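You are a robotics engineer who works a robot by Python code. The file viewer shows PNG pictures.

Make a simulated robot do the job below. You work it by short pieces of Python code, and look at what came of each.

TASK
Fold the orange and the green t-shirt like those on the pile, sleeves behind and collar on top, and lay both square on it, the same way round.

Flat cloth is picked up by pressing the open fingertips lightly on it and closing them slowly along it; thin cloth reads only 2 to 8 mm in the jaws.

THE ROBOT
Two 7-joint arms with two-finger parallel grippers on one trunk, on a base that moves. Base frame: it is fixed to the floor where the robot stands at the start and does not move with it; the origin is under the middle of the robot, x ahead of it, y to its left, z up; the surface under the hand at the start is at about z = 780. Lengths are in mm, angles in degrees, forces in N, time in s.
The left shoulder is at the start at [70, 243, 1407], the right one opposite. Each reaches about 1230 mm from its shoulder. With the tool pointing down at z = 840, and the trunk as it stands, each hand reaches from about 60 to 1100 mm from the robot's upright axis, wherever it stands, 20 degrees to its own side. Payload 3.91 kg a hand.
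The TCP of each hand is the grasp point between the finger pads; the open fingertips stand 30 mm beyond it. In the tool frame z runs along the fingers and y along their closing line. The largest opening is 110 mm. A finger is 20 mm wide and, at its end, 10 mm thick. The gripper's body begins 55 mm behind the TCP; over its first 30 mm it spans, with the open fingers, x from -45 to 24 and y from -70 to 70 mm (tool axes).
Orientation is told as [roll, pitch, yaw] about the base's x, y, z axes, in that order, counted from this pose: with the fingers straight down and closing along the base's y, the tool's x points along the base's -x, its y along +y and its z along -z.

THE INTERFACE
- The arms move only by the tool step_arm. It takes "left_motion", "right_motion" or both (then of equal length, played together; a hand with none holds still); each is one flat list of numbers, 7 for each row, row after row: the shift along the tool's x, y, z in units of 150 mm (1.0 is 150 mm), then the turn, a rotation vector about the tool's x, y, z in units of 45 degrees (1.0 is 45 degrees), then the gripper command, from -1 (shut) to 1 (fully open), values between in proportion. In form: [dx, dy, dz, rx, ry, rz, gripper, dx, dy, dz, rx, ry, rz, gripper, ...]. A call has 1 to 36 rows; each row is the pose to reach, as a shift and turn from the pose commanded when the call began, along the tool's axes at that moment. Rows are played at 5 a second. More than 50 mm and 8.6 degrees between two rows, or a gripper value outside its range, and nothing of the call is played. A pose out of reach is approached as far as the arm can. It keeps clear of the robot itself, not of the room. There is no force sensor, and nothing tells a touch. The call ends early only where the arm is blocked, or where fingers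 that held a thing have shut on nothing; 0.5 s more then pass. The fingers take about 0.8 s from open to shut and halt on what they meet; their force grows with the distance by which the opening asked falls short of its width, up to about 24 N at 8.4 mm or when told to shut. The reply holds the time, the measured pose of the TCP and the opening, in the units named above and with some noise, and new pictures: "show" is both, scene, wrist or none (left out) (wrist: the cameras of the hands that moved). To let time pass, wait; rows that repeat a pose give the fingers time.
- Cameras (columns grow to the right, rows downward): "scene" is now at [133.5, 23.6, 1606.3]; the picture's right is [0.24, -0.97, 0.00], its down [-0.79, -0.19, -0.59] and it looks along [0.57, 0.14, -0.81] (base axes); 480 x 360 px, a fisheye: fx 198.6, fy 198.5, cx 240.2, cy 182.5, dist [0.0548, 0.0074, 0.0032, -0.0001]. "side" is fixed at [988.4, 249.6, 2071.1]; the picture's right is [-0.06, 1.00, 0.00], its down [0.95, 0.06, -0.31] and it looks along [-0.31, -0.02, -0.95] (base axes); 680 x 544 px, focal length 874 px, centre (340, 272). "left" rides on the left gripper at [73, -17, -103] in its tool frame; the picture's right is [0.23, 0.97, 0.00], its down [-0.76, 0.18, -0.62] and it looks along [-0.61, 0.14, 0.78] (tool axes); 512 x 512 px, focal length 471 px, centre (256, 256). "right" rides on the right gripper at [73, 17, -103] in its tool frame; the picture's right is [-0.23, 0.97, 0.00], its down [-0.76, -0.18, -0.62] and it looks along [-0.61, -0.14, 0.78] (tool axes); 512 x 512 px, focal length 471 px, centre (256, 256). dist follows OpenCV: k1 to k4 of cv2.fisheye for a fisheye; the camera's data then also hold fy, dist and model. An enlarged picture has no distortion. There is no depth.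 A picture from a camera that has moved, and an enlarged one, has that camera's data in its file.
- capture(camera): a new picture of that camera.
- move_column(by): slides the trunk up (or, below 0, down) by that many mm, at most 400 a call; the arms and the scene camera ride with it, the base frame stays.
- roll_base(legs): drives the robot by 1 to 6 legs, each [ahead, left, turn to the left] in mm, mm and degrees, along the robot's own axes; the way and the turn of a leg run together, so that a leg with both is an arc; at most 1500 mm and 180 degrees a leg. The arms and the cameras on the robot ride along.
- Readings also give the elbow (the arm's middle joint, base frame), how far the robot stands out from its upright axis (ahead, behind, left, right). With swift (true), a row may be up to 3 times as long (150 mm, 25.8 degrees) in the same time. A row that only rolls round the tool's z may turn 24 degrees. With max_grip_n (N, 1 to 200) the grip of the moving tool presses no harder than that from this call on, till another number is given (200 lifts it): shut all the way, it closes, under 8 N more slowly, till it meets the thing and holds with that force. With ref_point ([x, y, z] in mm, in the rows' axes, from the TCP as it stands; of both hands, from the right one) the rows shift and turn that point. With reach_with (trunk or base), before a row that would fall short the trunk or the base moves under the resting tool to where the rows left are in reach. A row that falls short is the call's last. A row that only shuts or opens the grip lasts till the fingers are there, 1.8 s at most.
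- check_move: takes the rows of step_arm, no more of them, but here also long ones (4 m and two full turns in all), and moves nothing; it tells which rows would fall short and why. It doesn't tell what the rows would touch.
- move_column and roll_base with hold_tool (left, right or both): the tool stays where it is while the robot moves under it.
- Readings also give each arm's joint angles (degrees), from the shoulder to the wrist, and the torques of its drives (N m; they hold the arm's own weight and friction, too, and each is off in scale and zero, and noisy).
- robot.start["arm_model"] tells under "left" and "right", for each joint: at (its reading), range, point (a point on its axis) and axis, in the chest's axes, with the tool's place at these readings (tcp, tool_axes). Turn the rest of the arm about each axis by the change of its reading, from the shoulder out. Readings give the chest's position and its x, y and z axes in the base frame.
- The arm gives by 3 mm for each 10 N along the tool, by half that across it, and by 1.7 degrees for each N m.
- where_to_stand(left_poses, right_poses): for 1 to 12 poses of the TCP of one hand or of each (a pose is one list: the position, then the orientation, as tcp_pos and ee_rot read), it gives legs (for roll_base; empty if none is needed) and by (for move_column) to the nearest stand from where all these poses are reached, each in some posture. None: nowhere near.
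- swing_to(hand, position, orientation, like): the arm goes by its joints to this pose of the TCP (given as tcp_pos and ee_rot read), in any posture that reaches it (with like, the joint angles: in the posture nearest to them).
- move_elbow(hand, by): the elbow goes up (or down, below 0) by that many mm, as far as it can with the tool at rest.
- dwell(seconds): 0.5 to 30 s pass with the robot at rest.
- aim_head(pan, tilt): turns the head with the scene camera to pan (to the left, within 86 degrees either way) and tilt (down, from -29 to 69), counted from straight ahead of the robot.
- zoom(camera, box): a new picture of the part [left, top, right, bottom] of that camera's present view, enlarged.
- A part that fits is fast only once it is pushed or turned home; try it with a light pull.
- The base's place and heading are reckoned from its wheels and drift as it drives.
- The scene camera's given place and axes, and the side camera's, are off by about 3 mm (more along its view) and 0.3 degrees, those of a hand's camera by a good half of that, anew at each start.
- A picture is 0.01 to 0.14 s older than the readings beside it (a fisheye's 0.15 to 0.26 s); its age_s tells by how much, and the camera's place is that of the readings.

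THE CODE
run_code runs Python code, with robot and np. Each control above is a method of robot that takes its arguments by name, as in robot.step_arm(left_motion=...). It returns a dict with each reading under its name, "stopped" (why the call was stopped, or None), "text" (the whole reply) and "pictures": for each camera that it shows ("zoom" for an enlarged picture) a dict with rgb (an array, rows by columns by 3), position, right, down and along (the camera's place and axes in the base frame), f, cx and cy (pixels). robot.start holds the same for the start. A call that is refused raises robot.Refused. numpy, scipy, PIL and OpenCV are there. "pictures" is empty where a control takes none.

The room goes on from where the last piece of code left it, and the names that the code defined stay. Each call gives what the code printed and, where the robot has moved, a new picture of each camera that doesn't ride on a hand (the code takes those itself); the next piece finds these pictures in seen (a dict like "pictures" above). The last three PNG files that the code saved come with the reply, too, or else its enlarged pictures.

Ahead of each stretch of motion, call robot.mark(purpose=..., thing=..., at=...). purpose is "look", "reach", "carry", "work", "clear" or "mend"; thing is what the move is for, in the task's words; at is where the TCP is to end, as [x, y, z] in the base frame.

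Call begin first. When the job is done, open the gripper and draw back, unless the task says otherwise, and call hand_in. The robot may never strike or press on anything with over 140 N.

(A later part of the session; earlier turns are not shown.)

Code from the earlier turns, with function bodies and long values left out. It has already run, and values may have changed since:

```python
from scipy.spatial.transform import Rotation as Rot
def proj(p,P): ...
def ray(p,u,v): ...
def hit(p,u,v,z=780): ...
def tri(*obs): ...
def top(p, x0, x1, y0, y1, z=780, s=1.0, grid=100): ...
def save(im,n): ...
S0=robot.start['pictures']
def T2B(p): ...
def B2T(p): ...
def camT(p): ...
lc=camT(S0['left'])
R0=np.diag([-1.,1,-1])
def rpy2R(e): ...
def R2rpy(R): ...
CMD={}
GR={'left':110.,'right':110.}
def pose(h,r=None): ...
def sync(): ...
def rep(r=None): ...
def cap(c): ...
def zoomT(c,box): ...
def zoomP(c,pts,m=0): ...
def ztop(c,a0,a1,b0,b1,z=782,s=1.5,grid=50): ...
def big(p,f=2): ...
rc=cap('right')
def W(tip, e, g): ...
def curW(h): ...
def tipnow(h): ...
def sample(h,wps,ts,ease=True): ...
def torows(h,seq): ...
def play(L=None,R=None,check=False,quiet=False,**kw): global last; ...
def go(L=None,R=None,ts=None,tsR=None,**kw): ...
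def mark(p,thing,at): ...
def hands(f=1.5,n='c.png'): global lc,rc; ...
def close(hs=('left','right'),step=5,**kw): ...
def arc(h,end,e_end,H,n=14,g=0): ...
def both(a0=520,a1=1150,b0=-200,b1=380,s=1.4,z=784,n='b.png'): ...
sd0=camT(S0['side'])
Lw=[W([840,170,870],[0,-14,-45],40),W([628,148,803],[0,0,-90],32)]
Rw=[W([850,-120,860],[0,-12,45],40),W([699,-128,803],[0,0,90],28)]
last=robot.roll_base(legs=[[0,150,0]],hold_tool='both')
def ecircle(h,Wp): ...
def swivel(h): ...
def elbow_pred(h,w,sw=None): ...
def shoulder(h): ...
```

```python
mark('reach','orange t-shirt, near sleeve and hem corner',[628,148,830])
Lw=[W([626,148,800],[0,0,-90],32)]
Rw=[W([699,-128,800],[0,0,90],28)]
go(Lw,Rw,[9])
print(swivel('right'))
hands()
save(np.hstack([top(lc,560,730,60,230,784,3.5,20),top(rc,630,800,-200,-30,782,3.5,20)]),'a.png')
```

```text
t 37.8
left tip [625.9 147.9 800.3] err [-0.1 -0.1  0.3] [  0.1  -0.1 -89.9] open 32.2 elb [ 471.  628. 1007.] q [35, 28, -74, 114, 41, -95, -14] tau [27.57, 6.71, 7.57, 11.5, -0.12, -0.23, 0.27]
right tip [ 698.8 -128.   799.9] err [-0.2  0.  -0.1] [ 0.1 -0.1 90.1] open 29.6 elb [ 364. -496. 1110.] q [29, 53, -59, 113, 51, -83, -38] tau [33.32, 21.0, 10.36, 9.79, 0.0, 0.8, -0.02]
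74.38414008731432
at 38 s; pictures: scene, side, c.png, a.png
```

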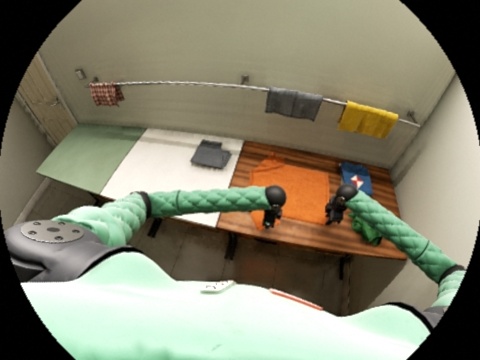

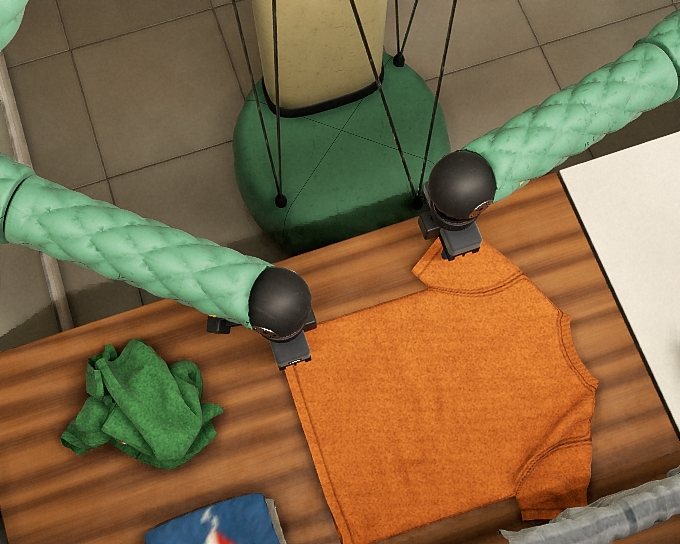

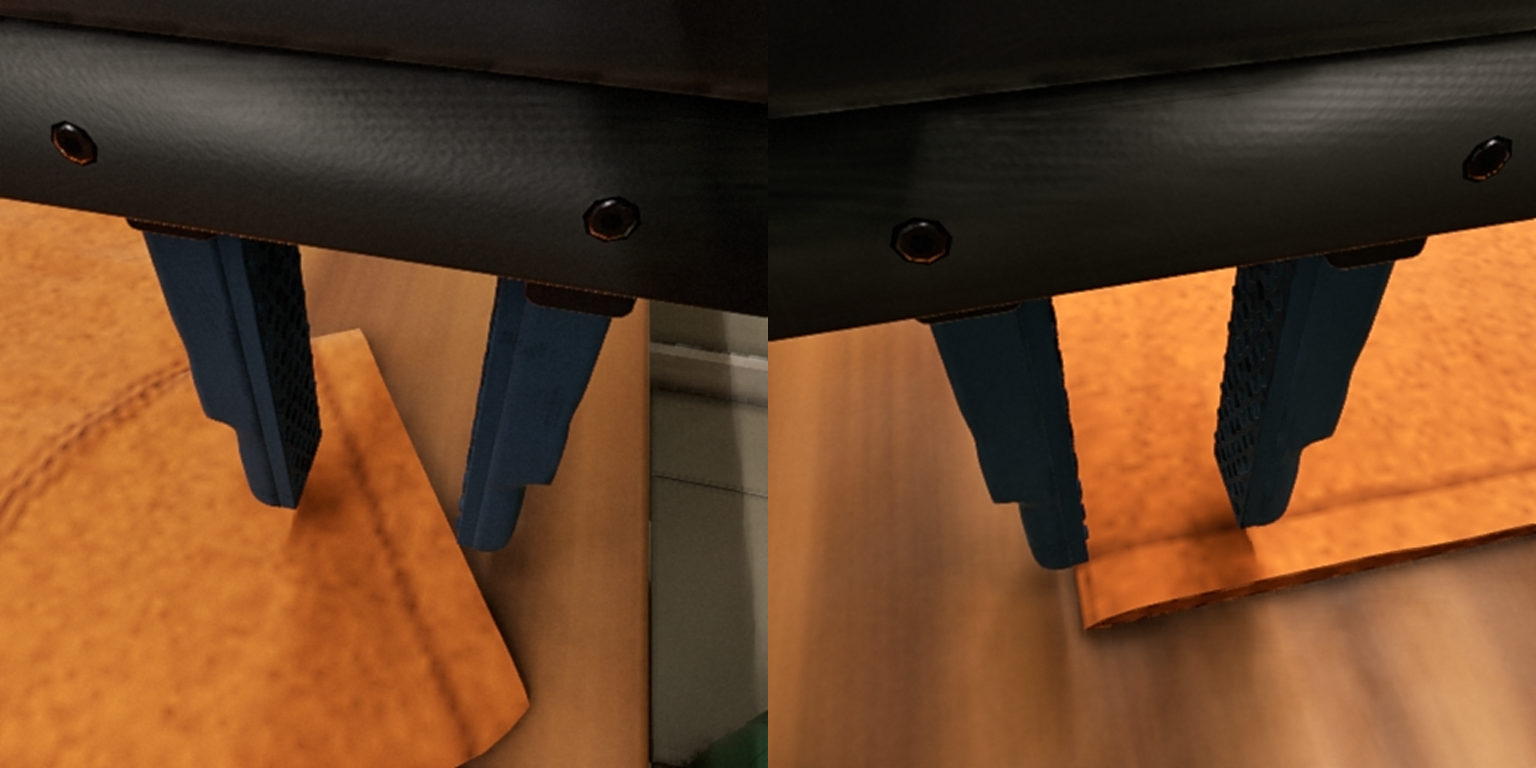

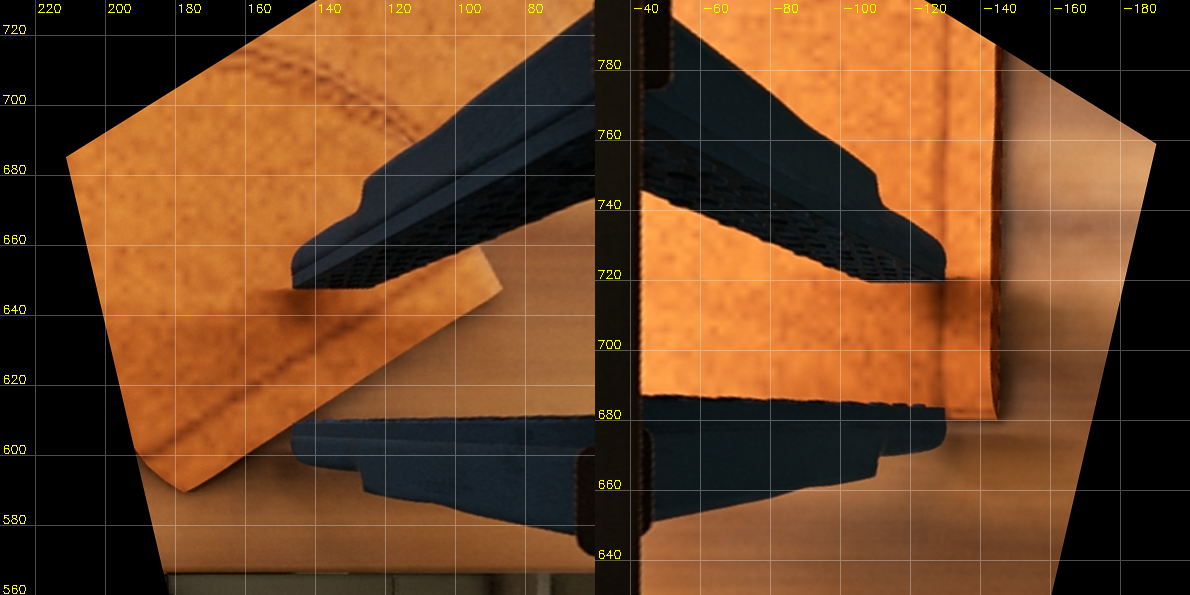

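```python
mark('reach','orange t-shirt, near sleeve and hem corner',[626,148,809])
last=robot.move_elbow(hand='right',by=-80); print(last['stopped'],B2T(last['right_elbow']),swivel('right'))
def pinchseq(h,tip,e,g,keep,nd=4,nc=6,gend=4):
    # go down to tip with opening g, then close; keep = unit vector towards the finger that stays at rest (or 0)
    s=sample(h,[W(tip,e,g)],[nd]); a,R,_=s[-1]; keep=np.array(keep,float)
    s.append((a,R,g))
    for i in range(1,nc+1):
        gi=g*(1-i/nc); s.append((a+keep*(g-max(gi,gend))/2,R,gi))
    s.append(s[-1]); return s
play(pinchseq('left',[626,148,779.5],[0,0,-90],32,[1,0,0]),pinchseq('right',[699,-128,779.5],[0,0,90],28,[1,0,0]))
hands()
```

```text
None [ 307.61673882 -447.58568118 1027.        ] 58.70373172396818
t 46.4
left tip [639.4 147.7 782.3] err [-0.6 -0.3  2.8] [ -0.1   0.2 -89.8] open 2.9 elb [ 473.  622. 1005.] q [35, 28, -74, 110, 41, -93, -16] tau [27.23, 9.04, 4.91, 8.41, -0.46, 0.02, 0.07]
right tip [ 710.6 -127.9  782.2] err [-0.4  0.1  2.7] [ 0.  -0.1 89.9] open 5.5 elb [ 314. -440. 1022.] q [15, 44, -40, 110, 43, -91, -48] tau [27.71, 20.95, 8.91, 8.48, -0.66, 1.08, 0.0]
at 46 s; pictures: scene, side, c.png
```

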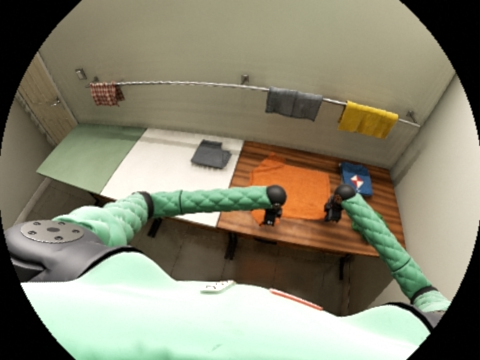

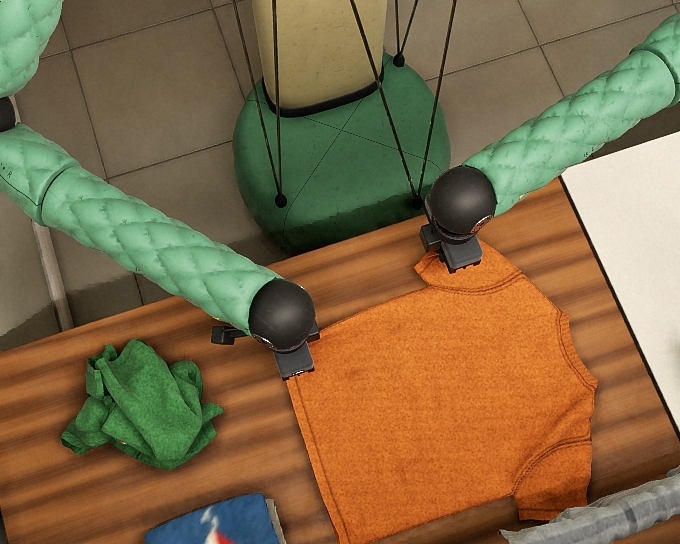

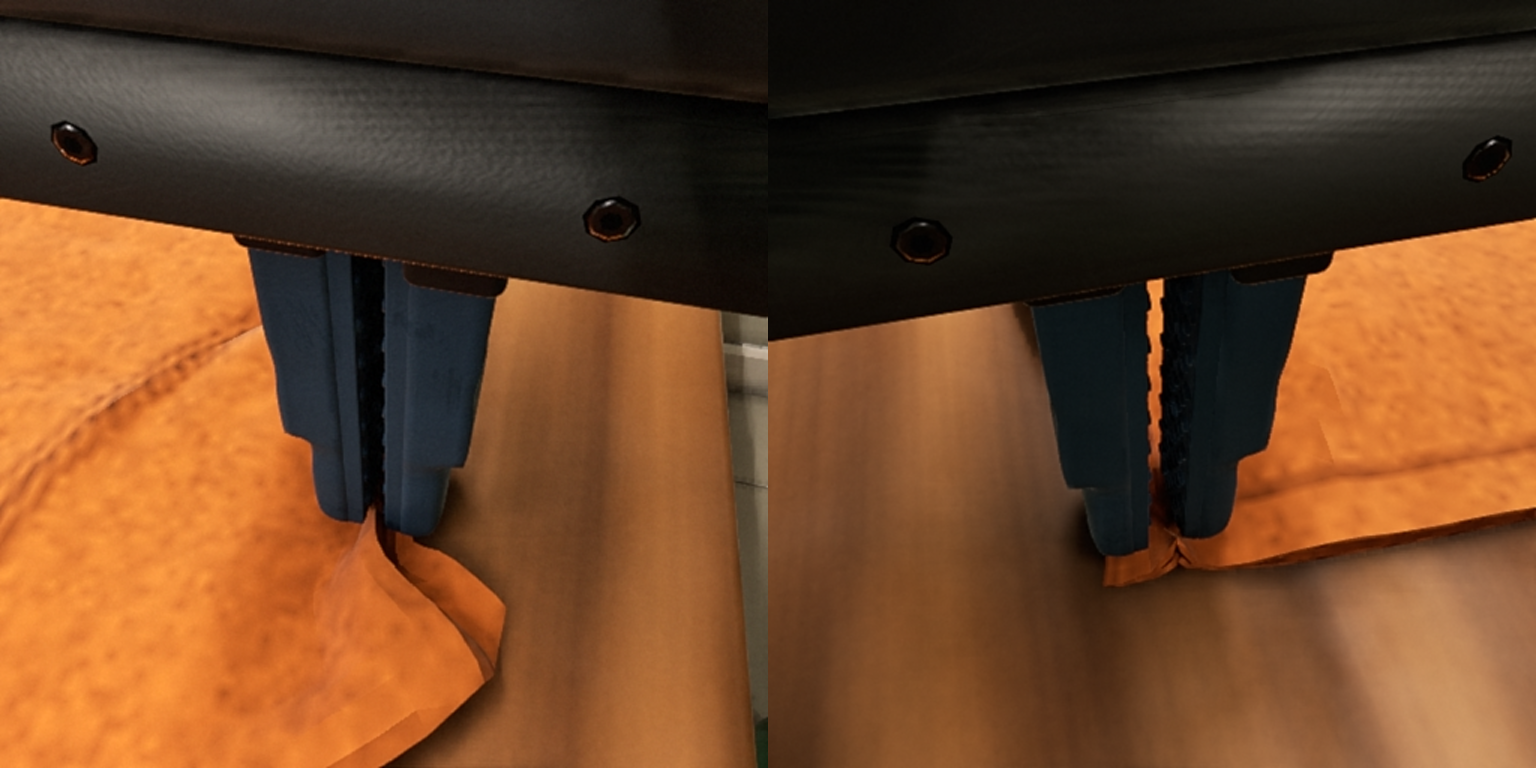

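```python
def O(pb,yaw,ra=0): return Rot.from_euler('zxy',[yaw,ra,pb],degrees=True).as_matrix()@R0
mark('work','orange t-shirt, draw it smooth',[580,148,820])
go([W([634,148,788],O(0,-90),0),W([578,148,790],O(0,-90),0)],[W([705,-128,787],O(0,90),0),W([651,-128,788],O(0,90),0)],[2,7])
hands(); both()
```

```text
t 48.3
left tip [577.9 148.3 790.3] err [-0.1  0.3  0.3] [  0.    0.2 -89.8] open 2.9 elb [449. 634. 995.] q [32, 29, -76, 117, 38, -96, -11] tau [26.1, 6.11, 5.57, 11.49, 0.11, -0.22, 0.19]
right tip [ 650.6 -128.3  788.3] err [-0.4 -0.3  0.3] [ 0.  -0.1 89.9] open 4.9 elb [ 276. -465. 1035.] q [10, 48, -39, 117, 42, -90, -44] tau [24.6, 23.85, 7.96, 11.87, 0.01, 0.48, -0.15]
at 48 s; pictures: scene, side, c.png, b.png
```

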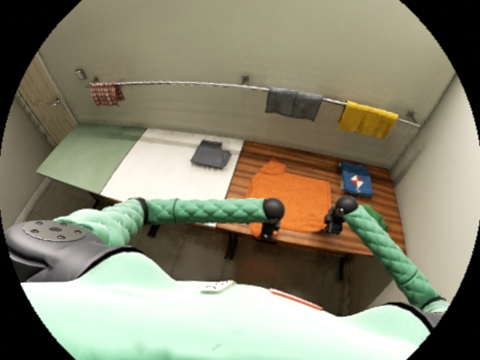

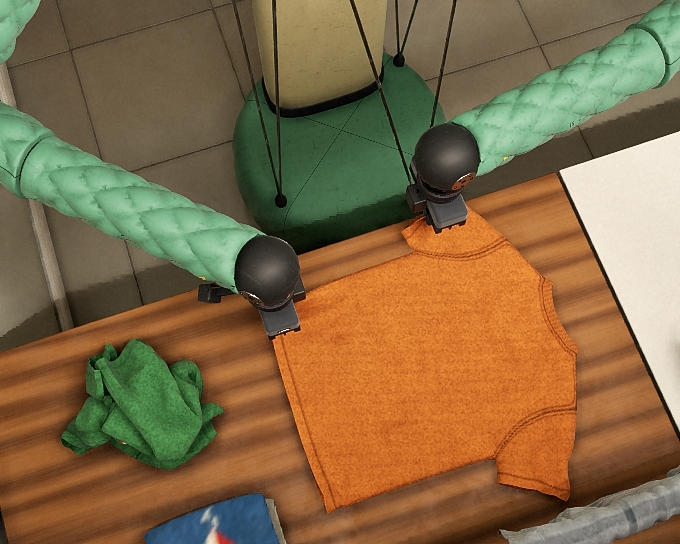

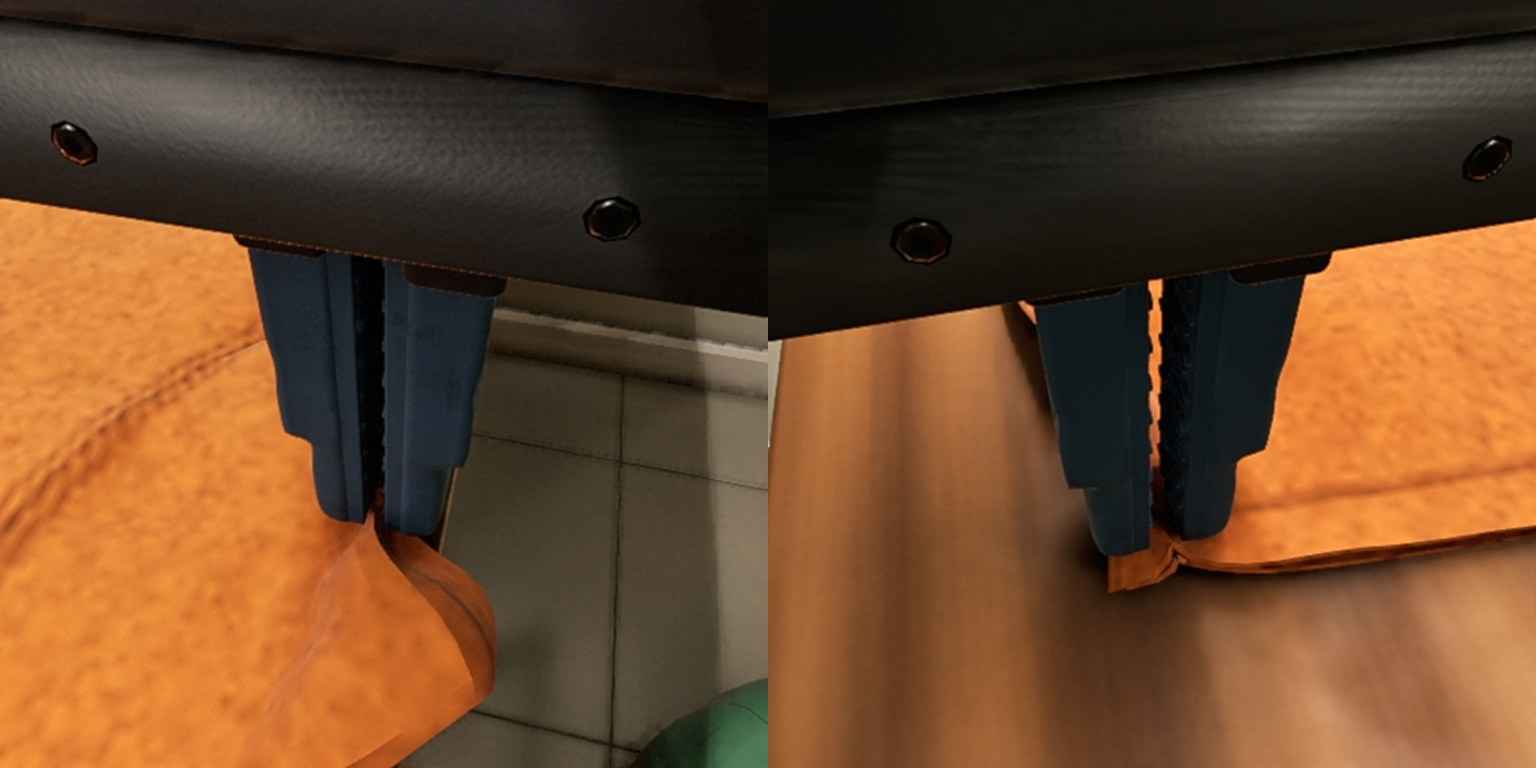

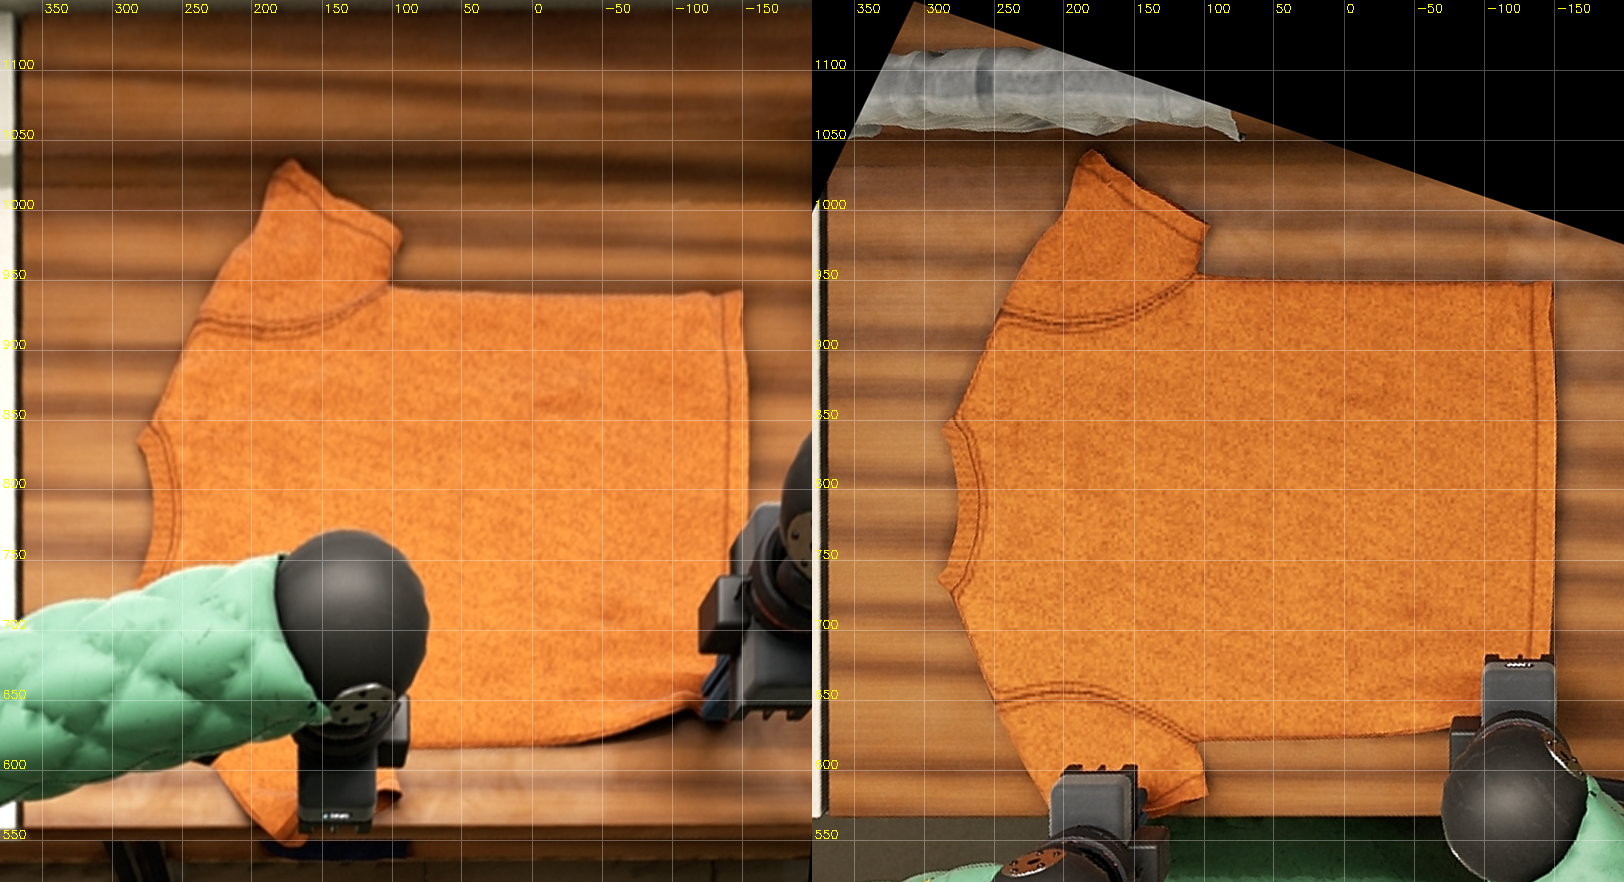

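```python
def arc(h,end,Rb,H,n=14,g=0):
    a0,Ra,_=curW(h); end=np.array(end,float); rv=Rot.from_matrix(Rb@Ra.T).as_rotvec(); out=[]
    for i in range(1,n+1):
        t=i/n; t=0.5*t+0.5*(3*t*t-2*t**3); s=(1-np.cos(np.pi*t))/2
        p=a0+(end-a0)*s; p[2]+=H*np.sin(np.pi*t)
        out.append((p,Rot.from_rotvec(rv*t).as_matrix()@Ra,g))
    return out
mark('work','orange t-shirt, fold near side in',[795,148,835])
play(arc('left',[782,149,808],O(20,-90),78,14),arc('right',[715,-128,804],O(20,90),26,14))
hands(); both()
```

```text
t 51.7
left tip [781.8 148.9 808.5] err [-0.2 -0.1  0.5] [-20.   -0.1 -90.1] open 2.9 elb [ 563.  561. 1056.] q [46, 21, -69, 86, 66, -99, -30] tau [40.52, 4.04, 8.66, 11.13, 0.29, -0.23, 0.17]
right tip [ 714.9 -128.1  804.3] err [-0.1 -0.1  0.3] [19.9  0.  90. ] open 3.1 elb [ 386. -433. 1049.] q [27, 43, -47, 101, 61, -104, -47] tau [34.53, 20.4, 10.48, 11.61, 0.02, 0.27, 0.19]
at 52 s; pictures: scene, side, c.png, b.png
```

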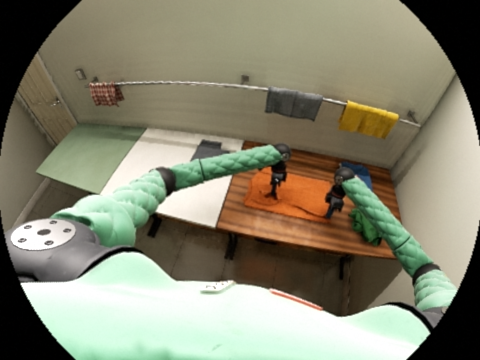

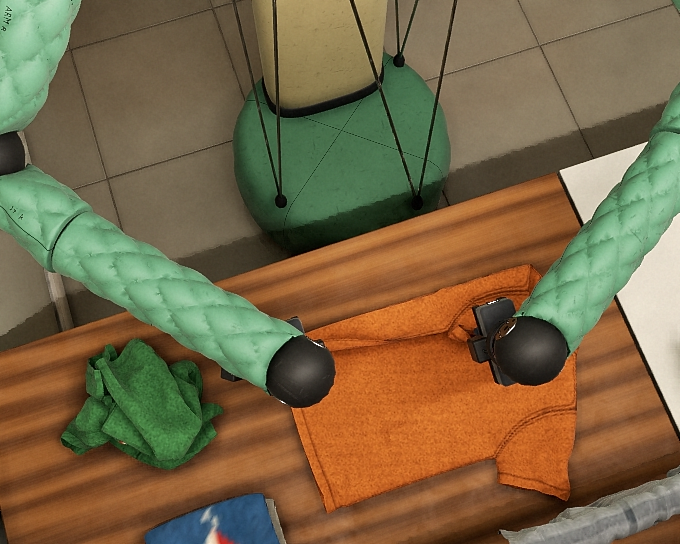

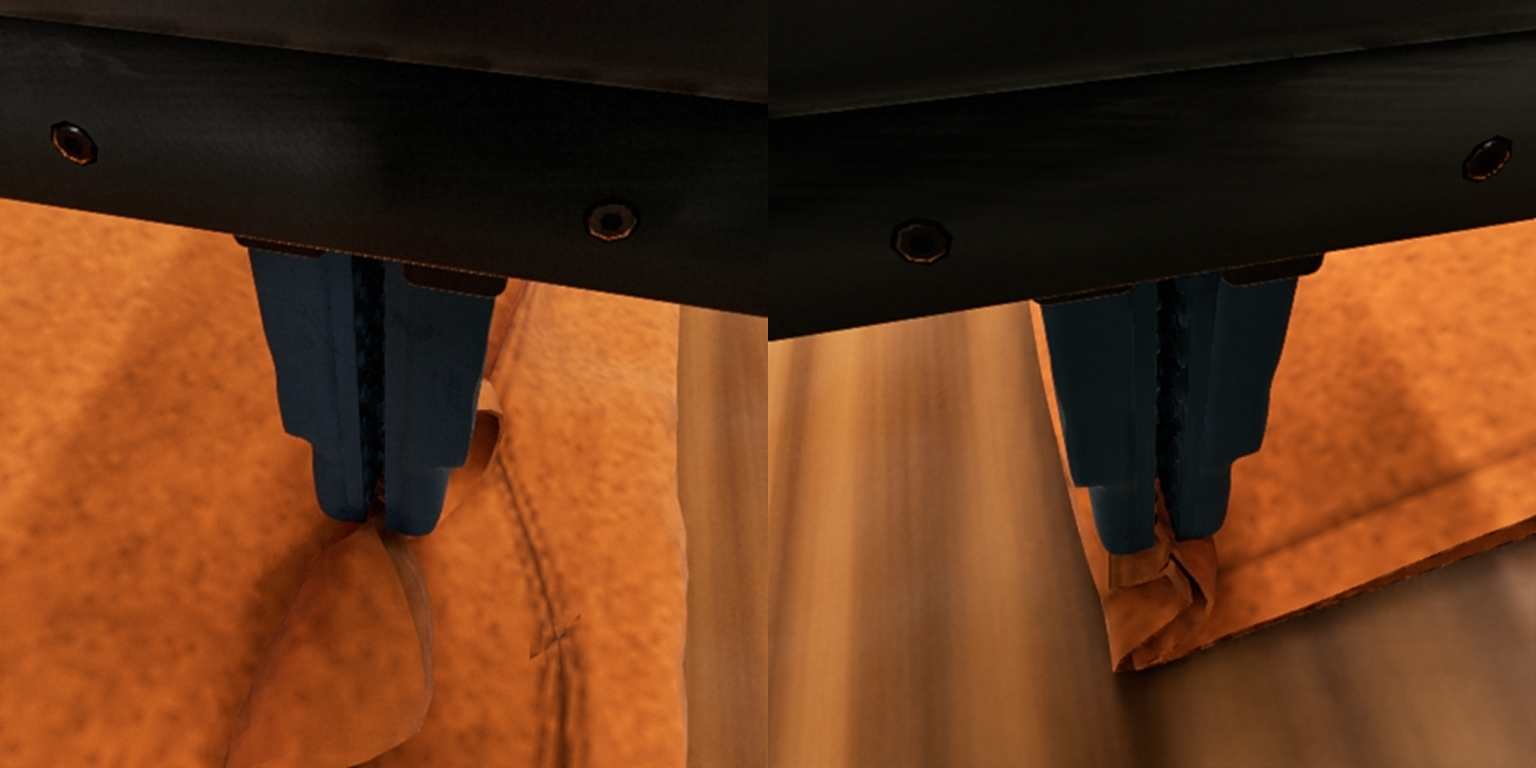

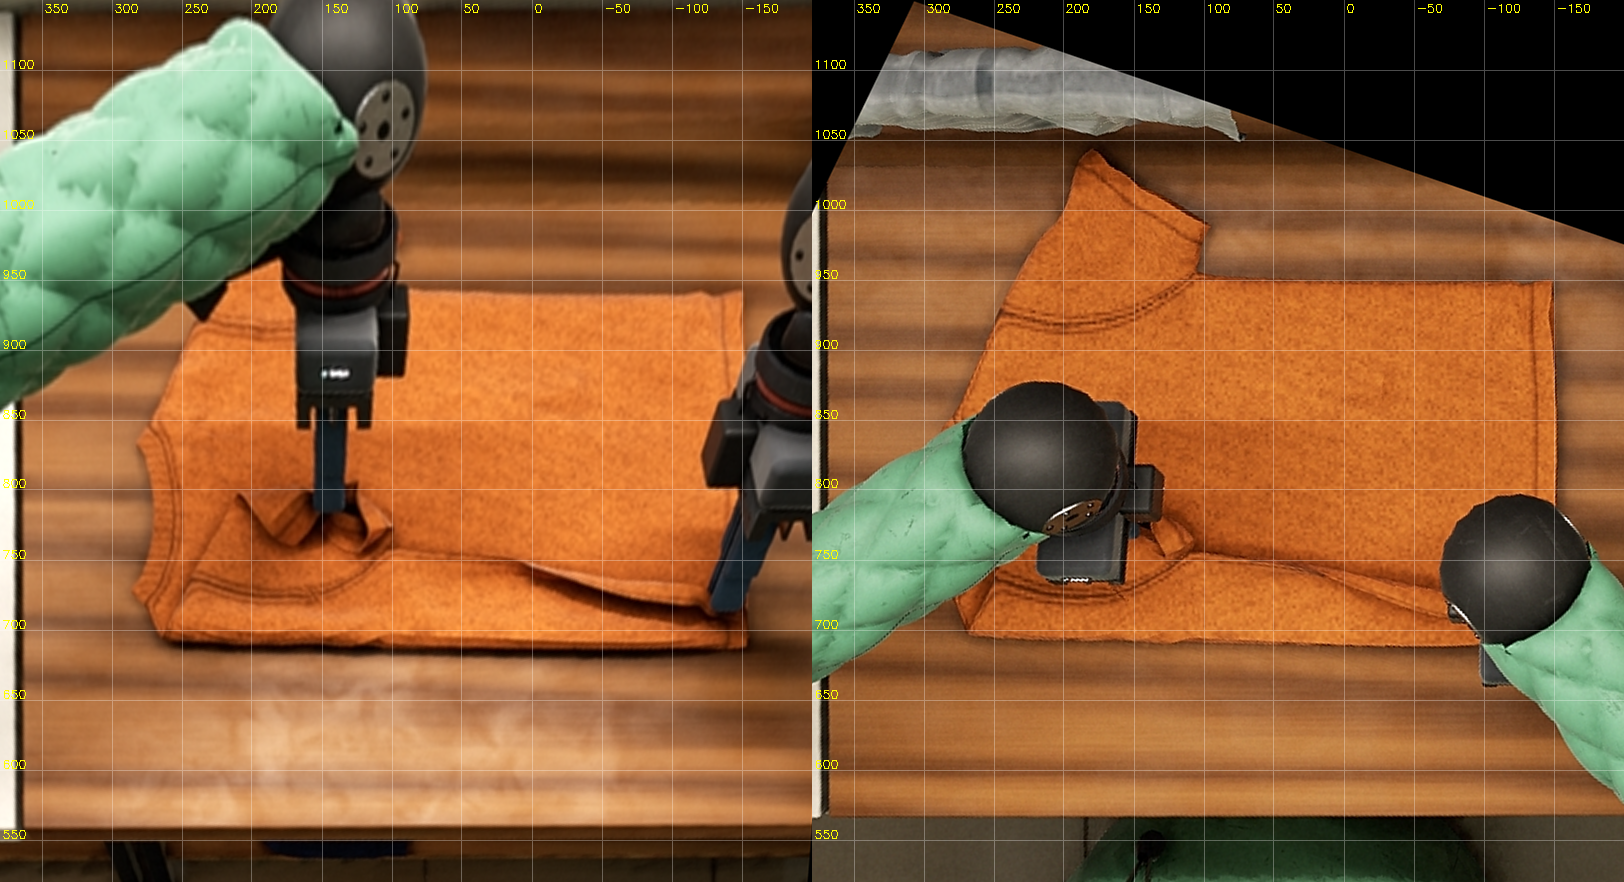

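```python
go([W([798,149,799],O(20,-90),0),W([806,149,798],O(20,-90),20),W([838,149,798],O(16,-90),22)],
   [W([727,-128,797],O(20,90),0),W([735,-128,796],O(20,90),20),W([765,-128,796],O(16,90),22)],[3,6,9],quiet=True)
mark('reach','orange t-shirt, far sleeve and hem corner',[998,150,828])
go([W([900,150,830],O(0,-90),28),W([997,148,802],O(-8,-90),32)],[W([840,-131,830],O(4,90),26),W([927,-134,800],O(0,90),28)],[5,11])
hands(); both()
save(np.hstack([top(lc,920,1090,60,230,786,3.5,20),top(rc,840,1010,-200,-30,783,3.5,20)]),'a.png')
```

```text
t 56.8
left tip [997.1 148.3 802.7] err [0.1 0.3 0.7] [  7.9  -0.1 -90.1] open 30.7 elb [ 616.  511. 1101.] q [54, 15, -71, 69, 48, -79, -39] tau [47.15, 2.23, 7.72, 8.96, -0.27, 0.12, 0.36]
right tip [ 927.3 -133.7  799.7] err [ 0.3  0.3 -0.3] [-0.1  0.  90.1] open 26.5 elb [ 478. -371. 1059.] q [38, 35, -48, 83, 49, -89, -58] tau [46.27, 13.98, 10.69, 10.22, -0.23, 0.65, -0.22]
at 57 s; pictures: scene, side, c.png, b.png, a.png
```

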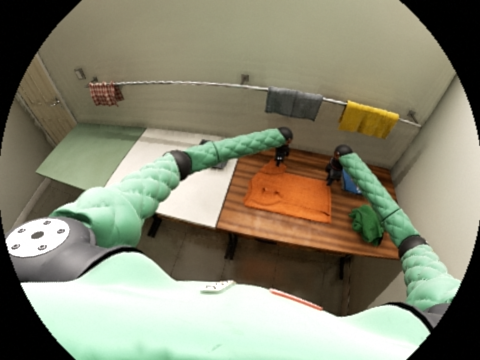

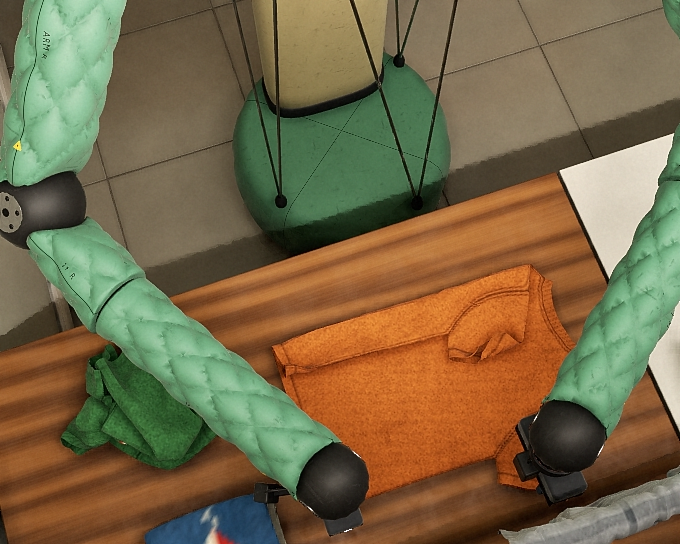

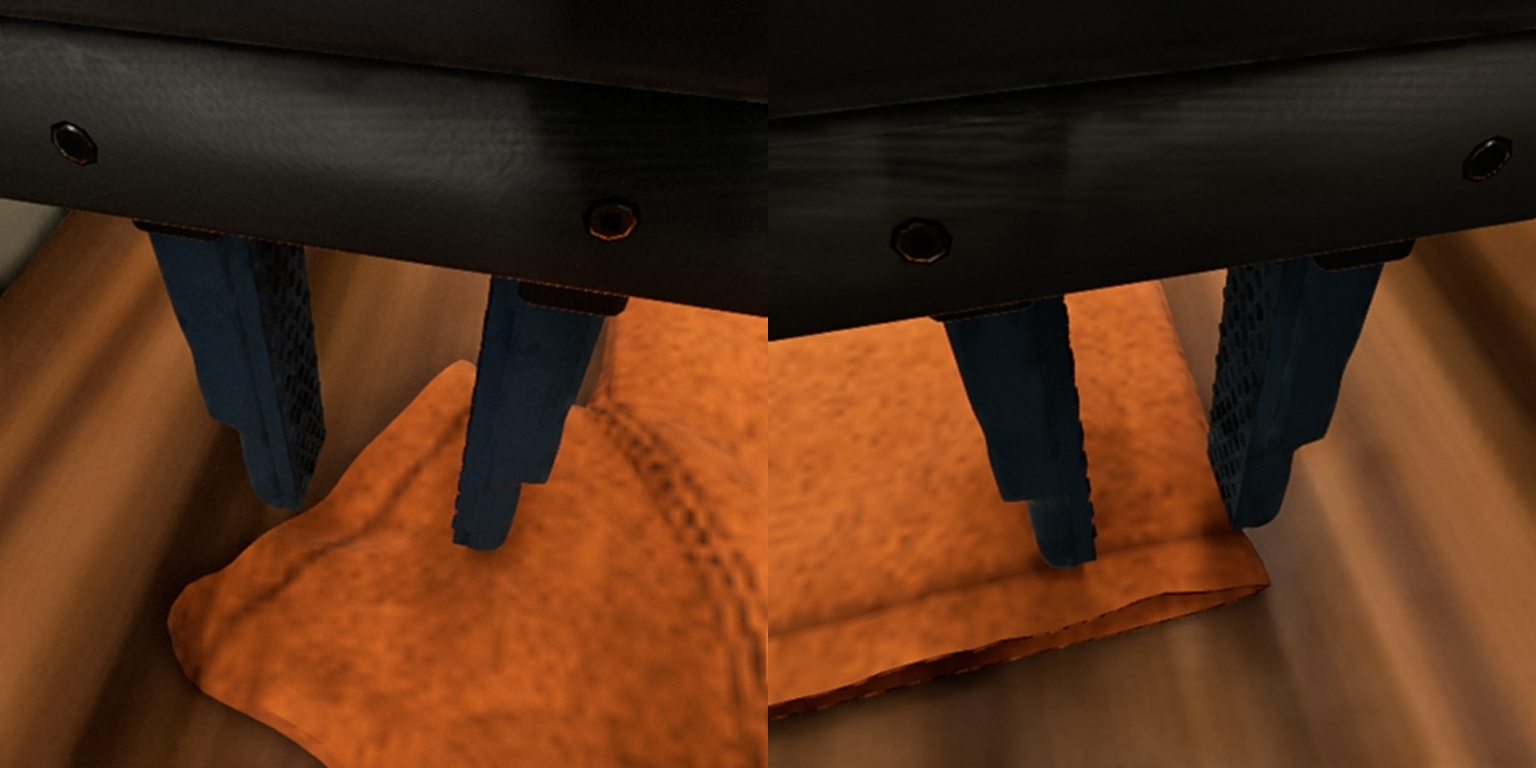

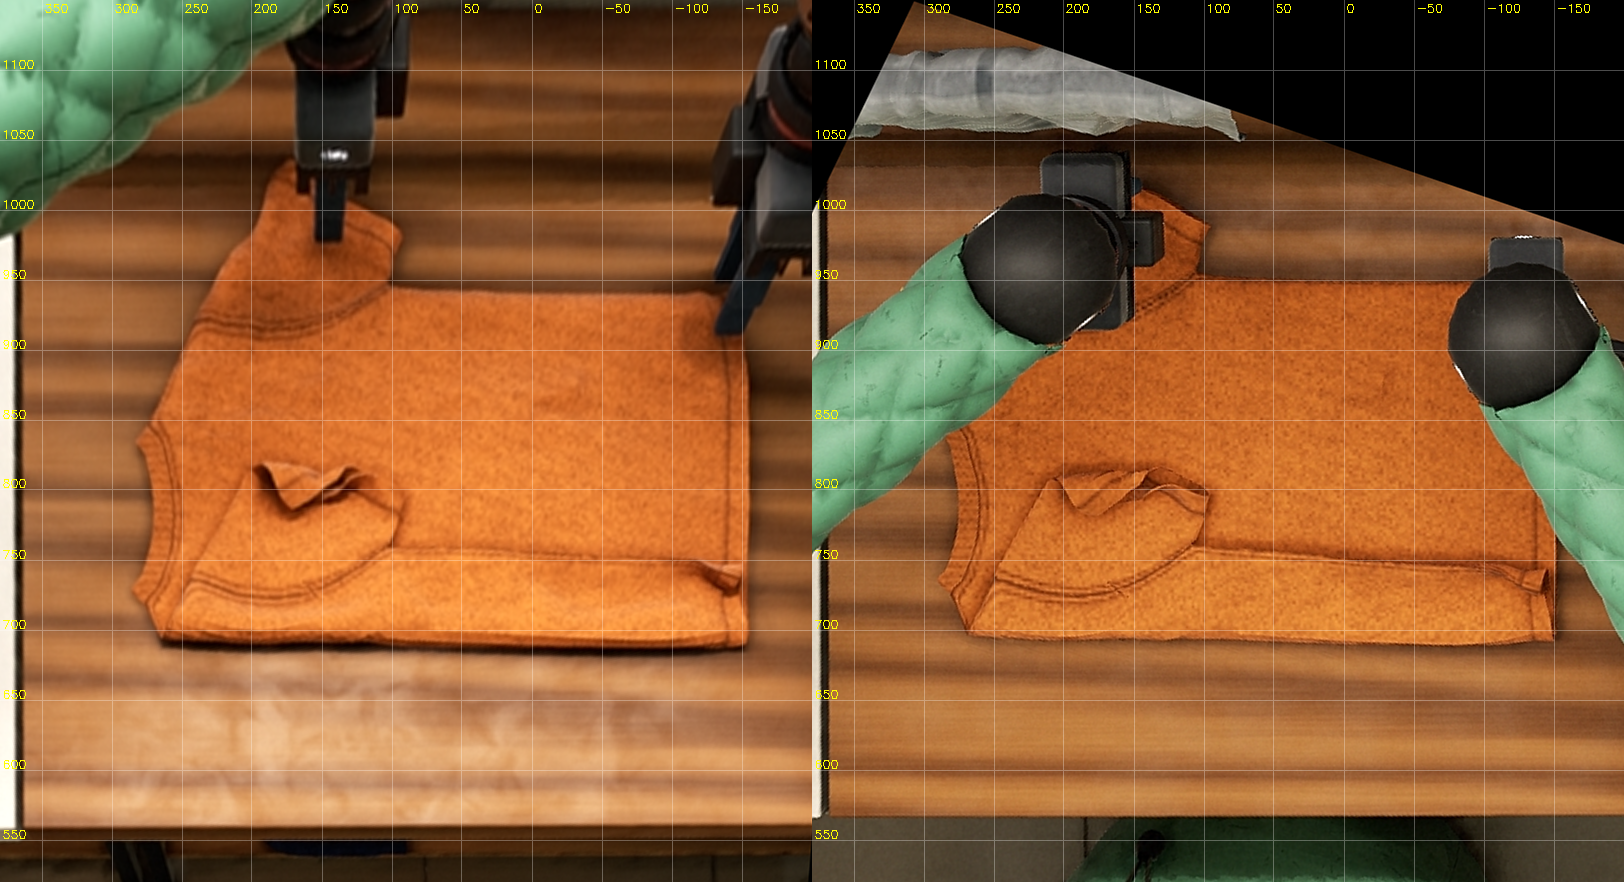

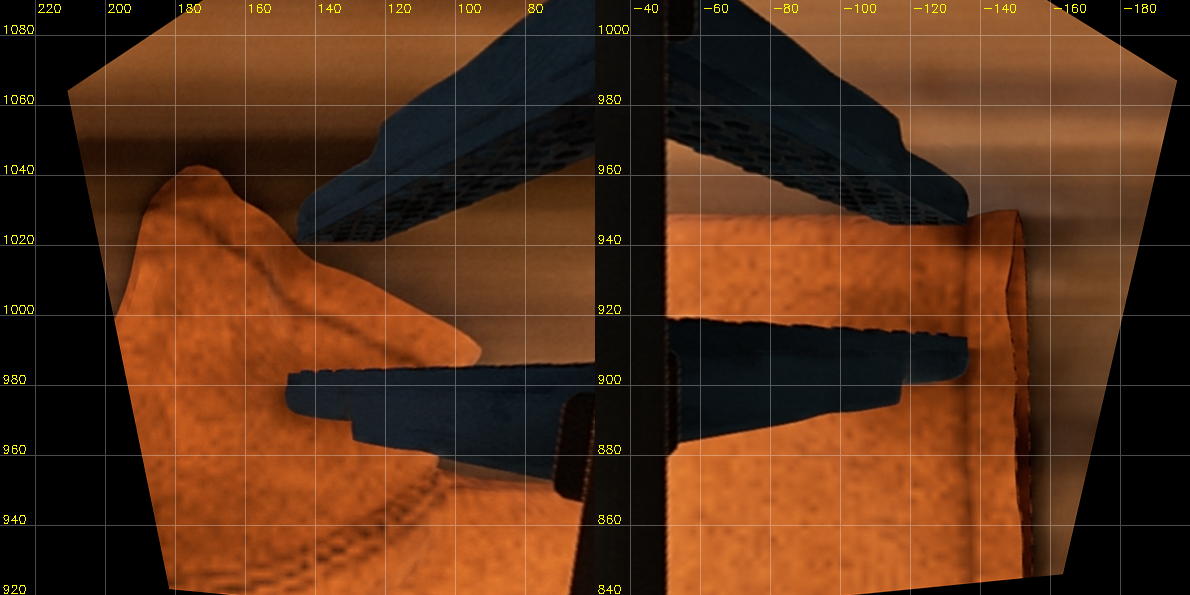

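```python
play(pinchseq('left',[1003,155,779.5],O(0,-90),32,[-1,0,0]),pinchseq('right',[930,-135,779.5],O(0,90),28,[-1,0,0]))
hands()
```

```text
t 64.5
left tip [990.3 154.6 782.7] err [ 1.3 -0.4  3.2] [  0.2  -0.2 -90.3] open 6.0 elb [ 618.  492. 1098.] q [54, 13, -70, 63, 54, -82, -44] tau [41.79, 1.81, 5.71, 6.83, 0.15, -0.62, 0.24]
right tip [ 919.1 -134.7  782.4] err [1.1 0.3 2.9] [ 0.1 -0.1 90.1] open 1.6 elb [ 472. -371. 1053.] q [37, 35, -48, 82, 49, -88, -58] tau [41.17, 15.05, 7.07, 9.16, -0.02, 0.36, 0.03]
at 65 s; pictures: scene, side, c.png
```

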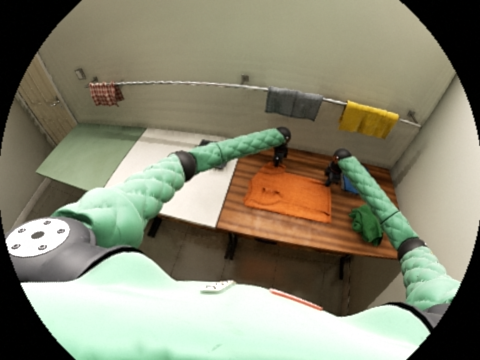

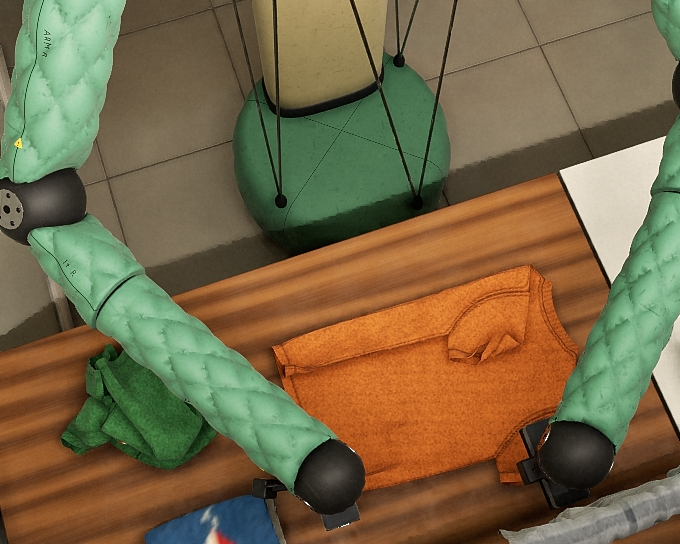

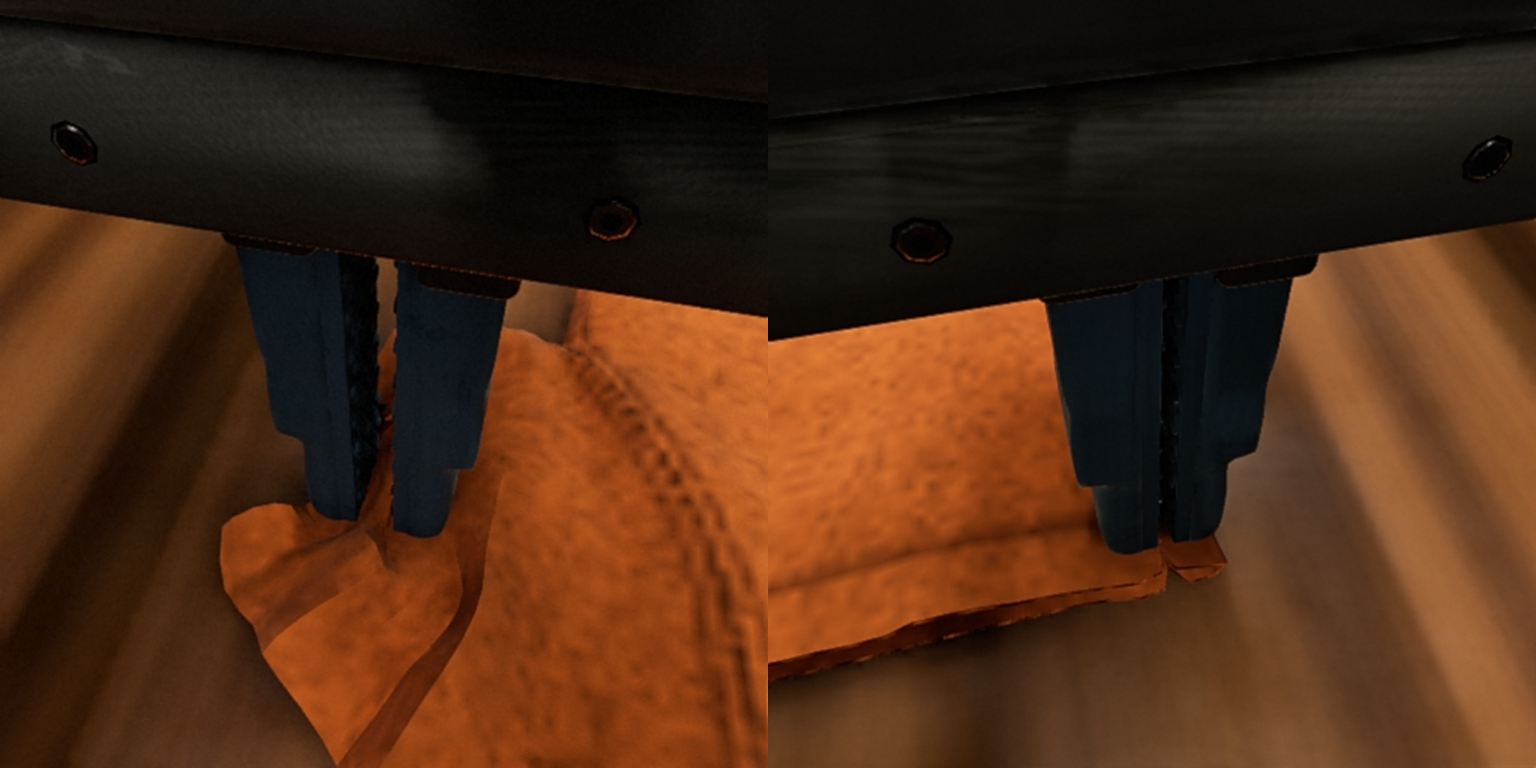

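```python
def arc(h,end,Rb,H,n=14,g=0,rp=1.0):
    a0,Ra,_=curW(h); end=np.array(end,float); rv=Rot.from_matrix(Rb@Ra.T).as_rotvec(); out=[]
    for i in range(1,n+1):
        u=i/n; t=0.5*u+0.5*(3*u*u-2*u**3); s=(1-np.cos(np.pi*t))/2
        p=a0+(end-a0)*s; p[2]+=H*np.sin(np.pi*t)
        out.append((p,Rot.from_rotvec(rv*(t if rp==1 else 1-(1-u)**rp)).as_matrix()@Ra,g))
    return out
mark('work','orange t-shirt, fold far side in',[762,155,830])
play(arc('left',[781,154,810],O(-40,-90),76,15,rp=2.2),arc('right',[832,-135,804],O(-40,90),32,15,rp=2.2))
hands(); both()
```

```text
t 67.9
left tip [781.1 154.  809.7] err [ 0.1  0.  -0.3] [ 39.9   0.  -90. ] open 2.9 elb [ 501.  635. 1035.] q [40, 29, -82, 109, 4, -80, -8] tau [29.66, 7.33, 7.99, 12.0, -0.64, -0.06, 0.15]
right tip [ 831.7 -134.9  803.8] err [-0.3  0.1 -0.2] [-39.9  -0.1  90. ] open 1.6 elb [ 307. -458. 1038.] q [15, 47, -44, 109, 12, -59, -36] tau [30.15, 25.42, 8.42, 11.77, -0.95, 1.13, -0.14]
at 68 s; pictures: scene, side, c.png, b.png
```

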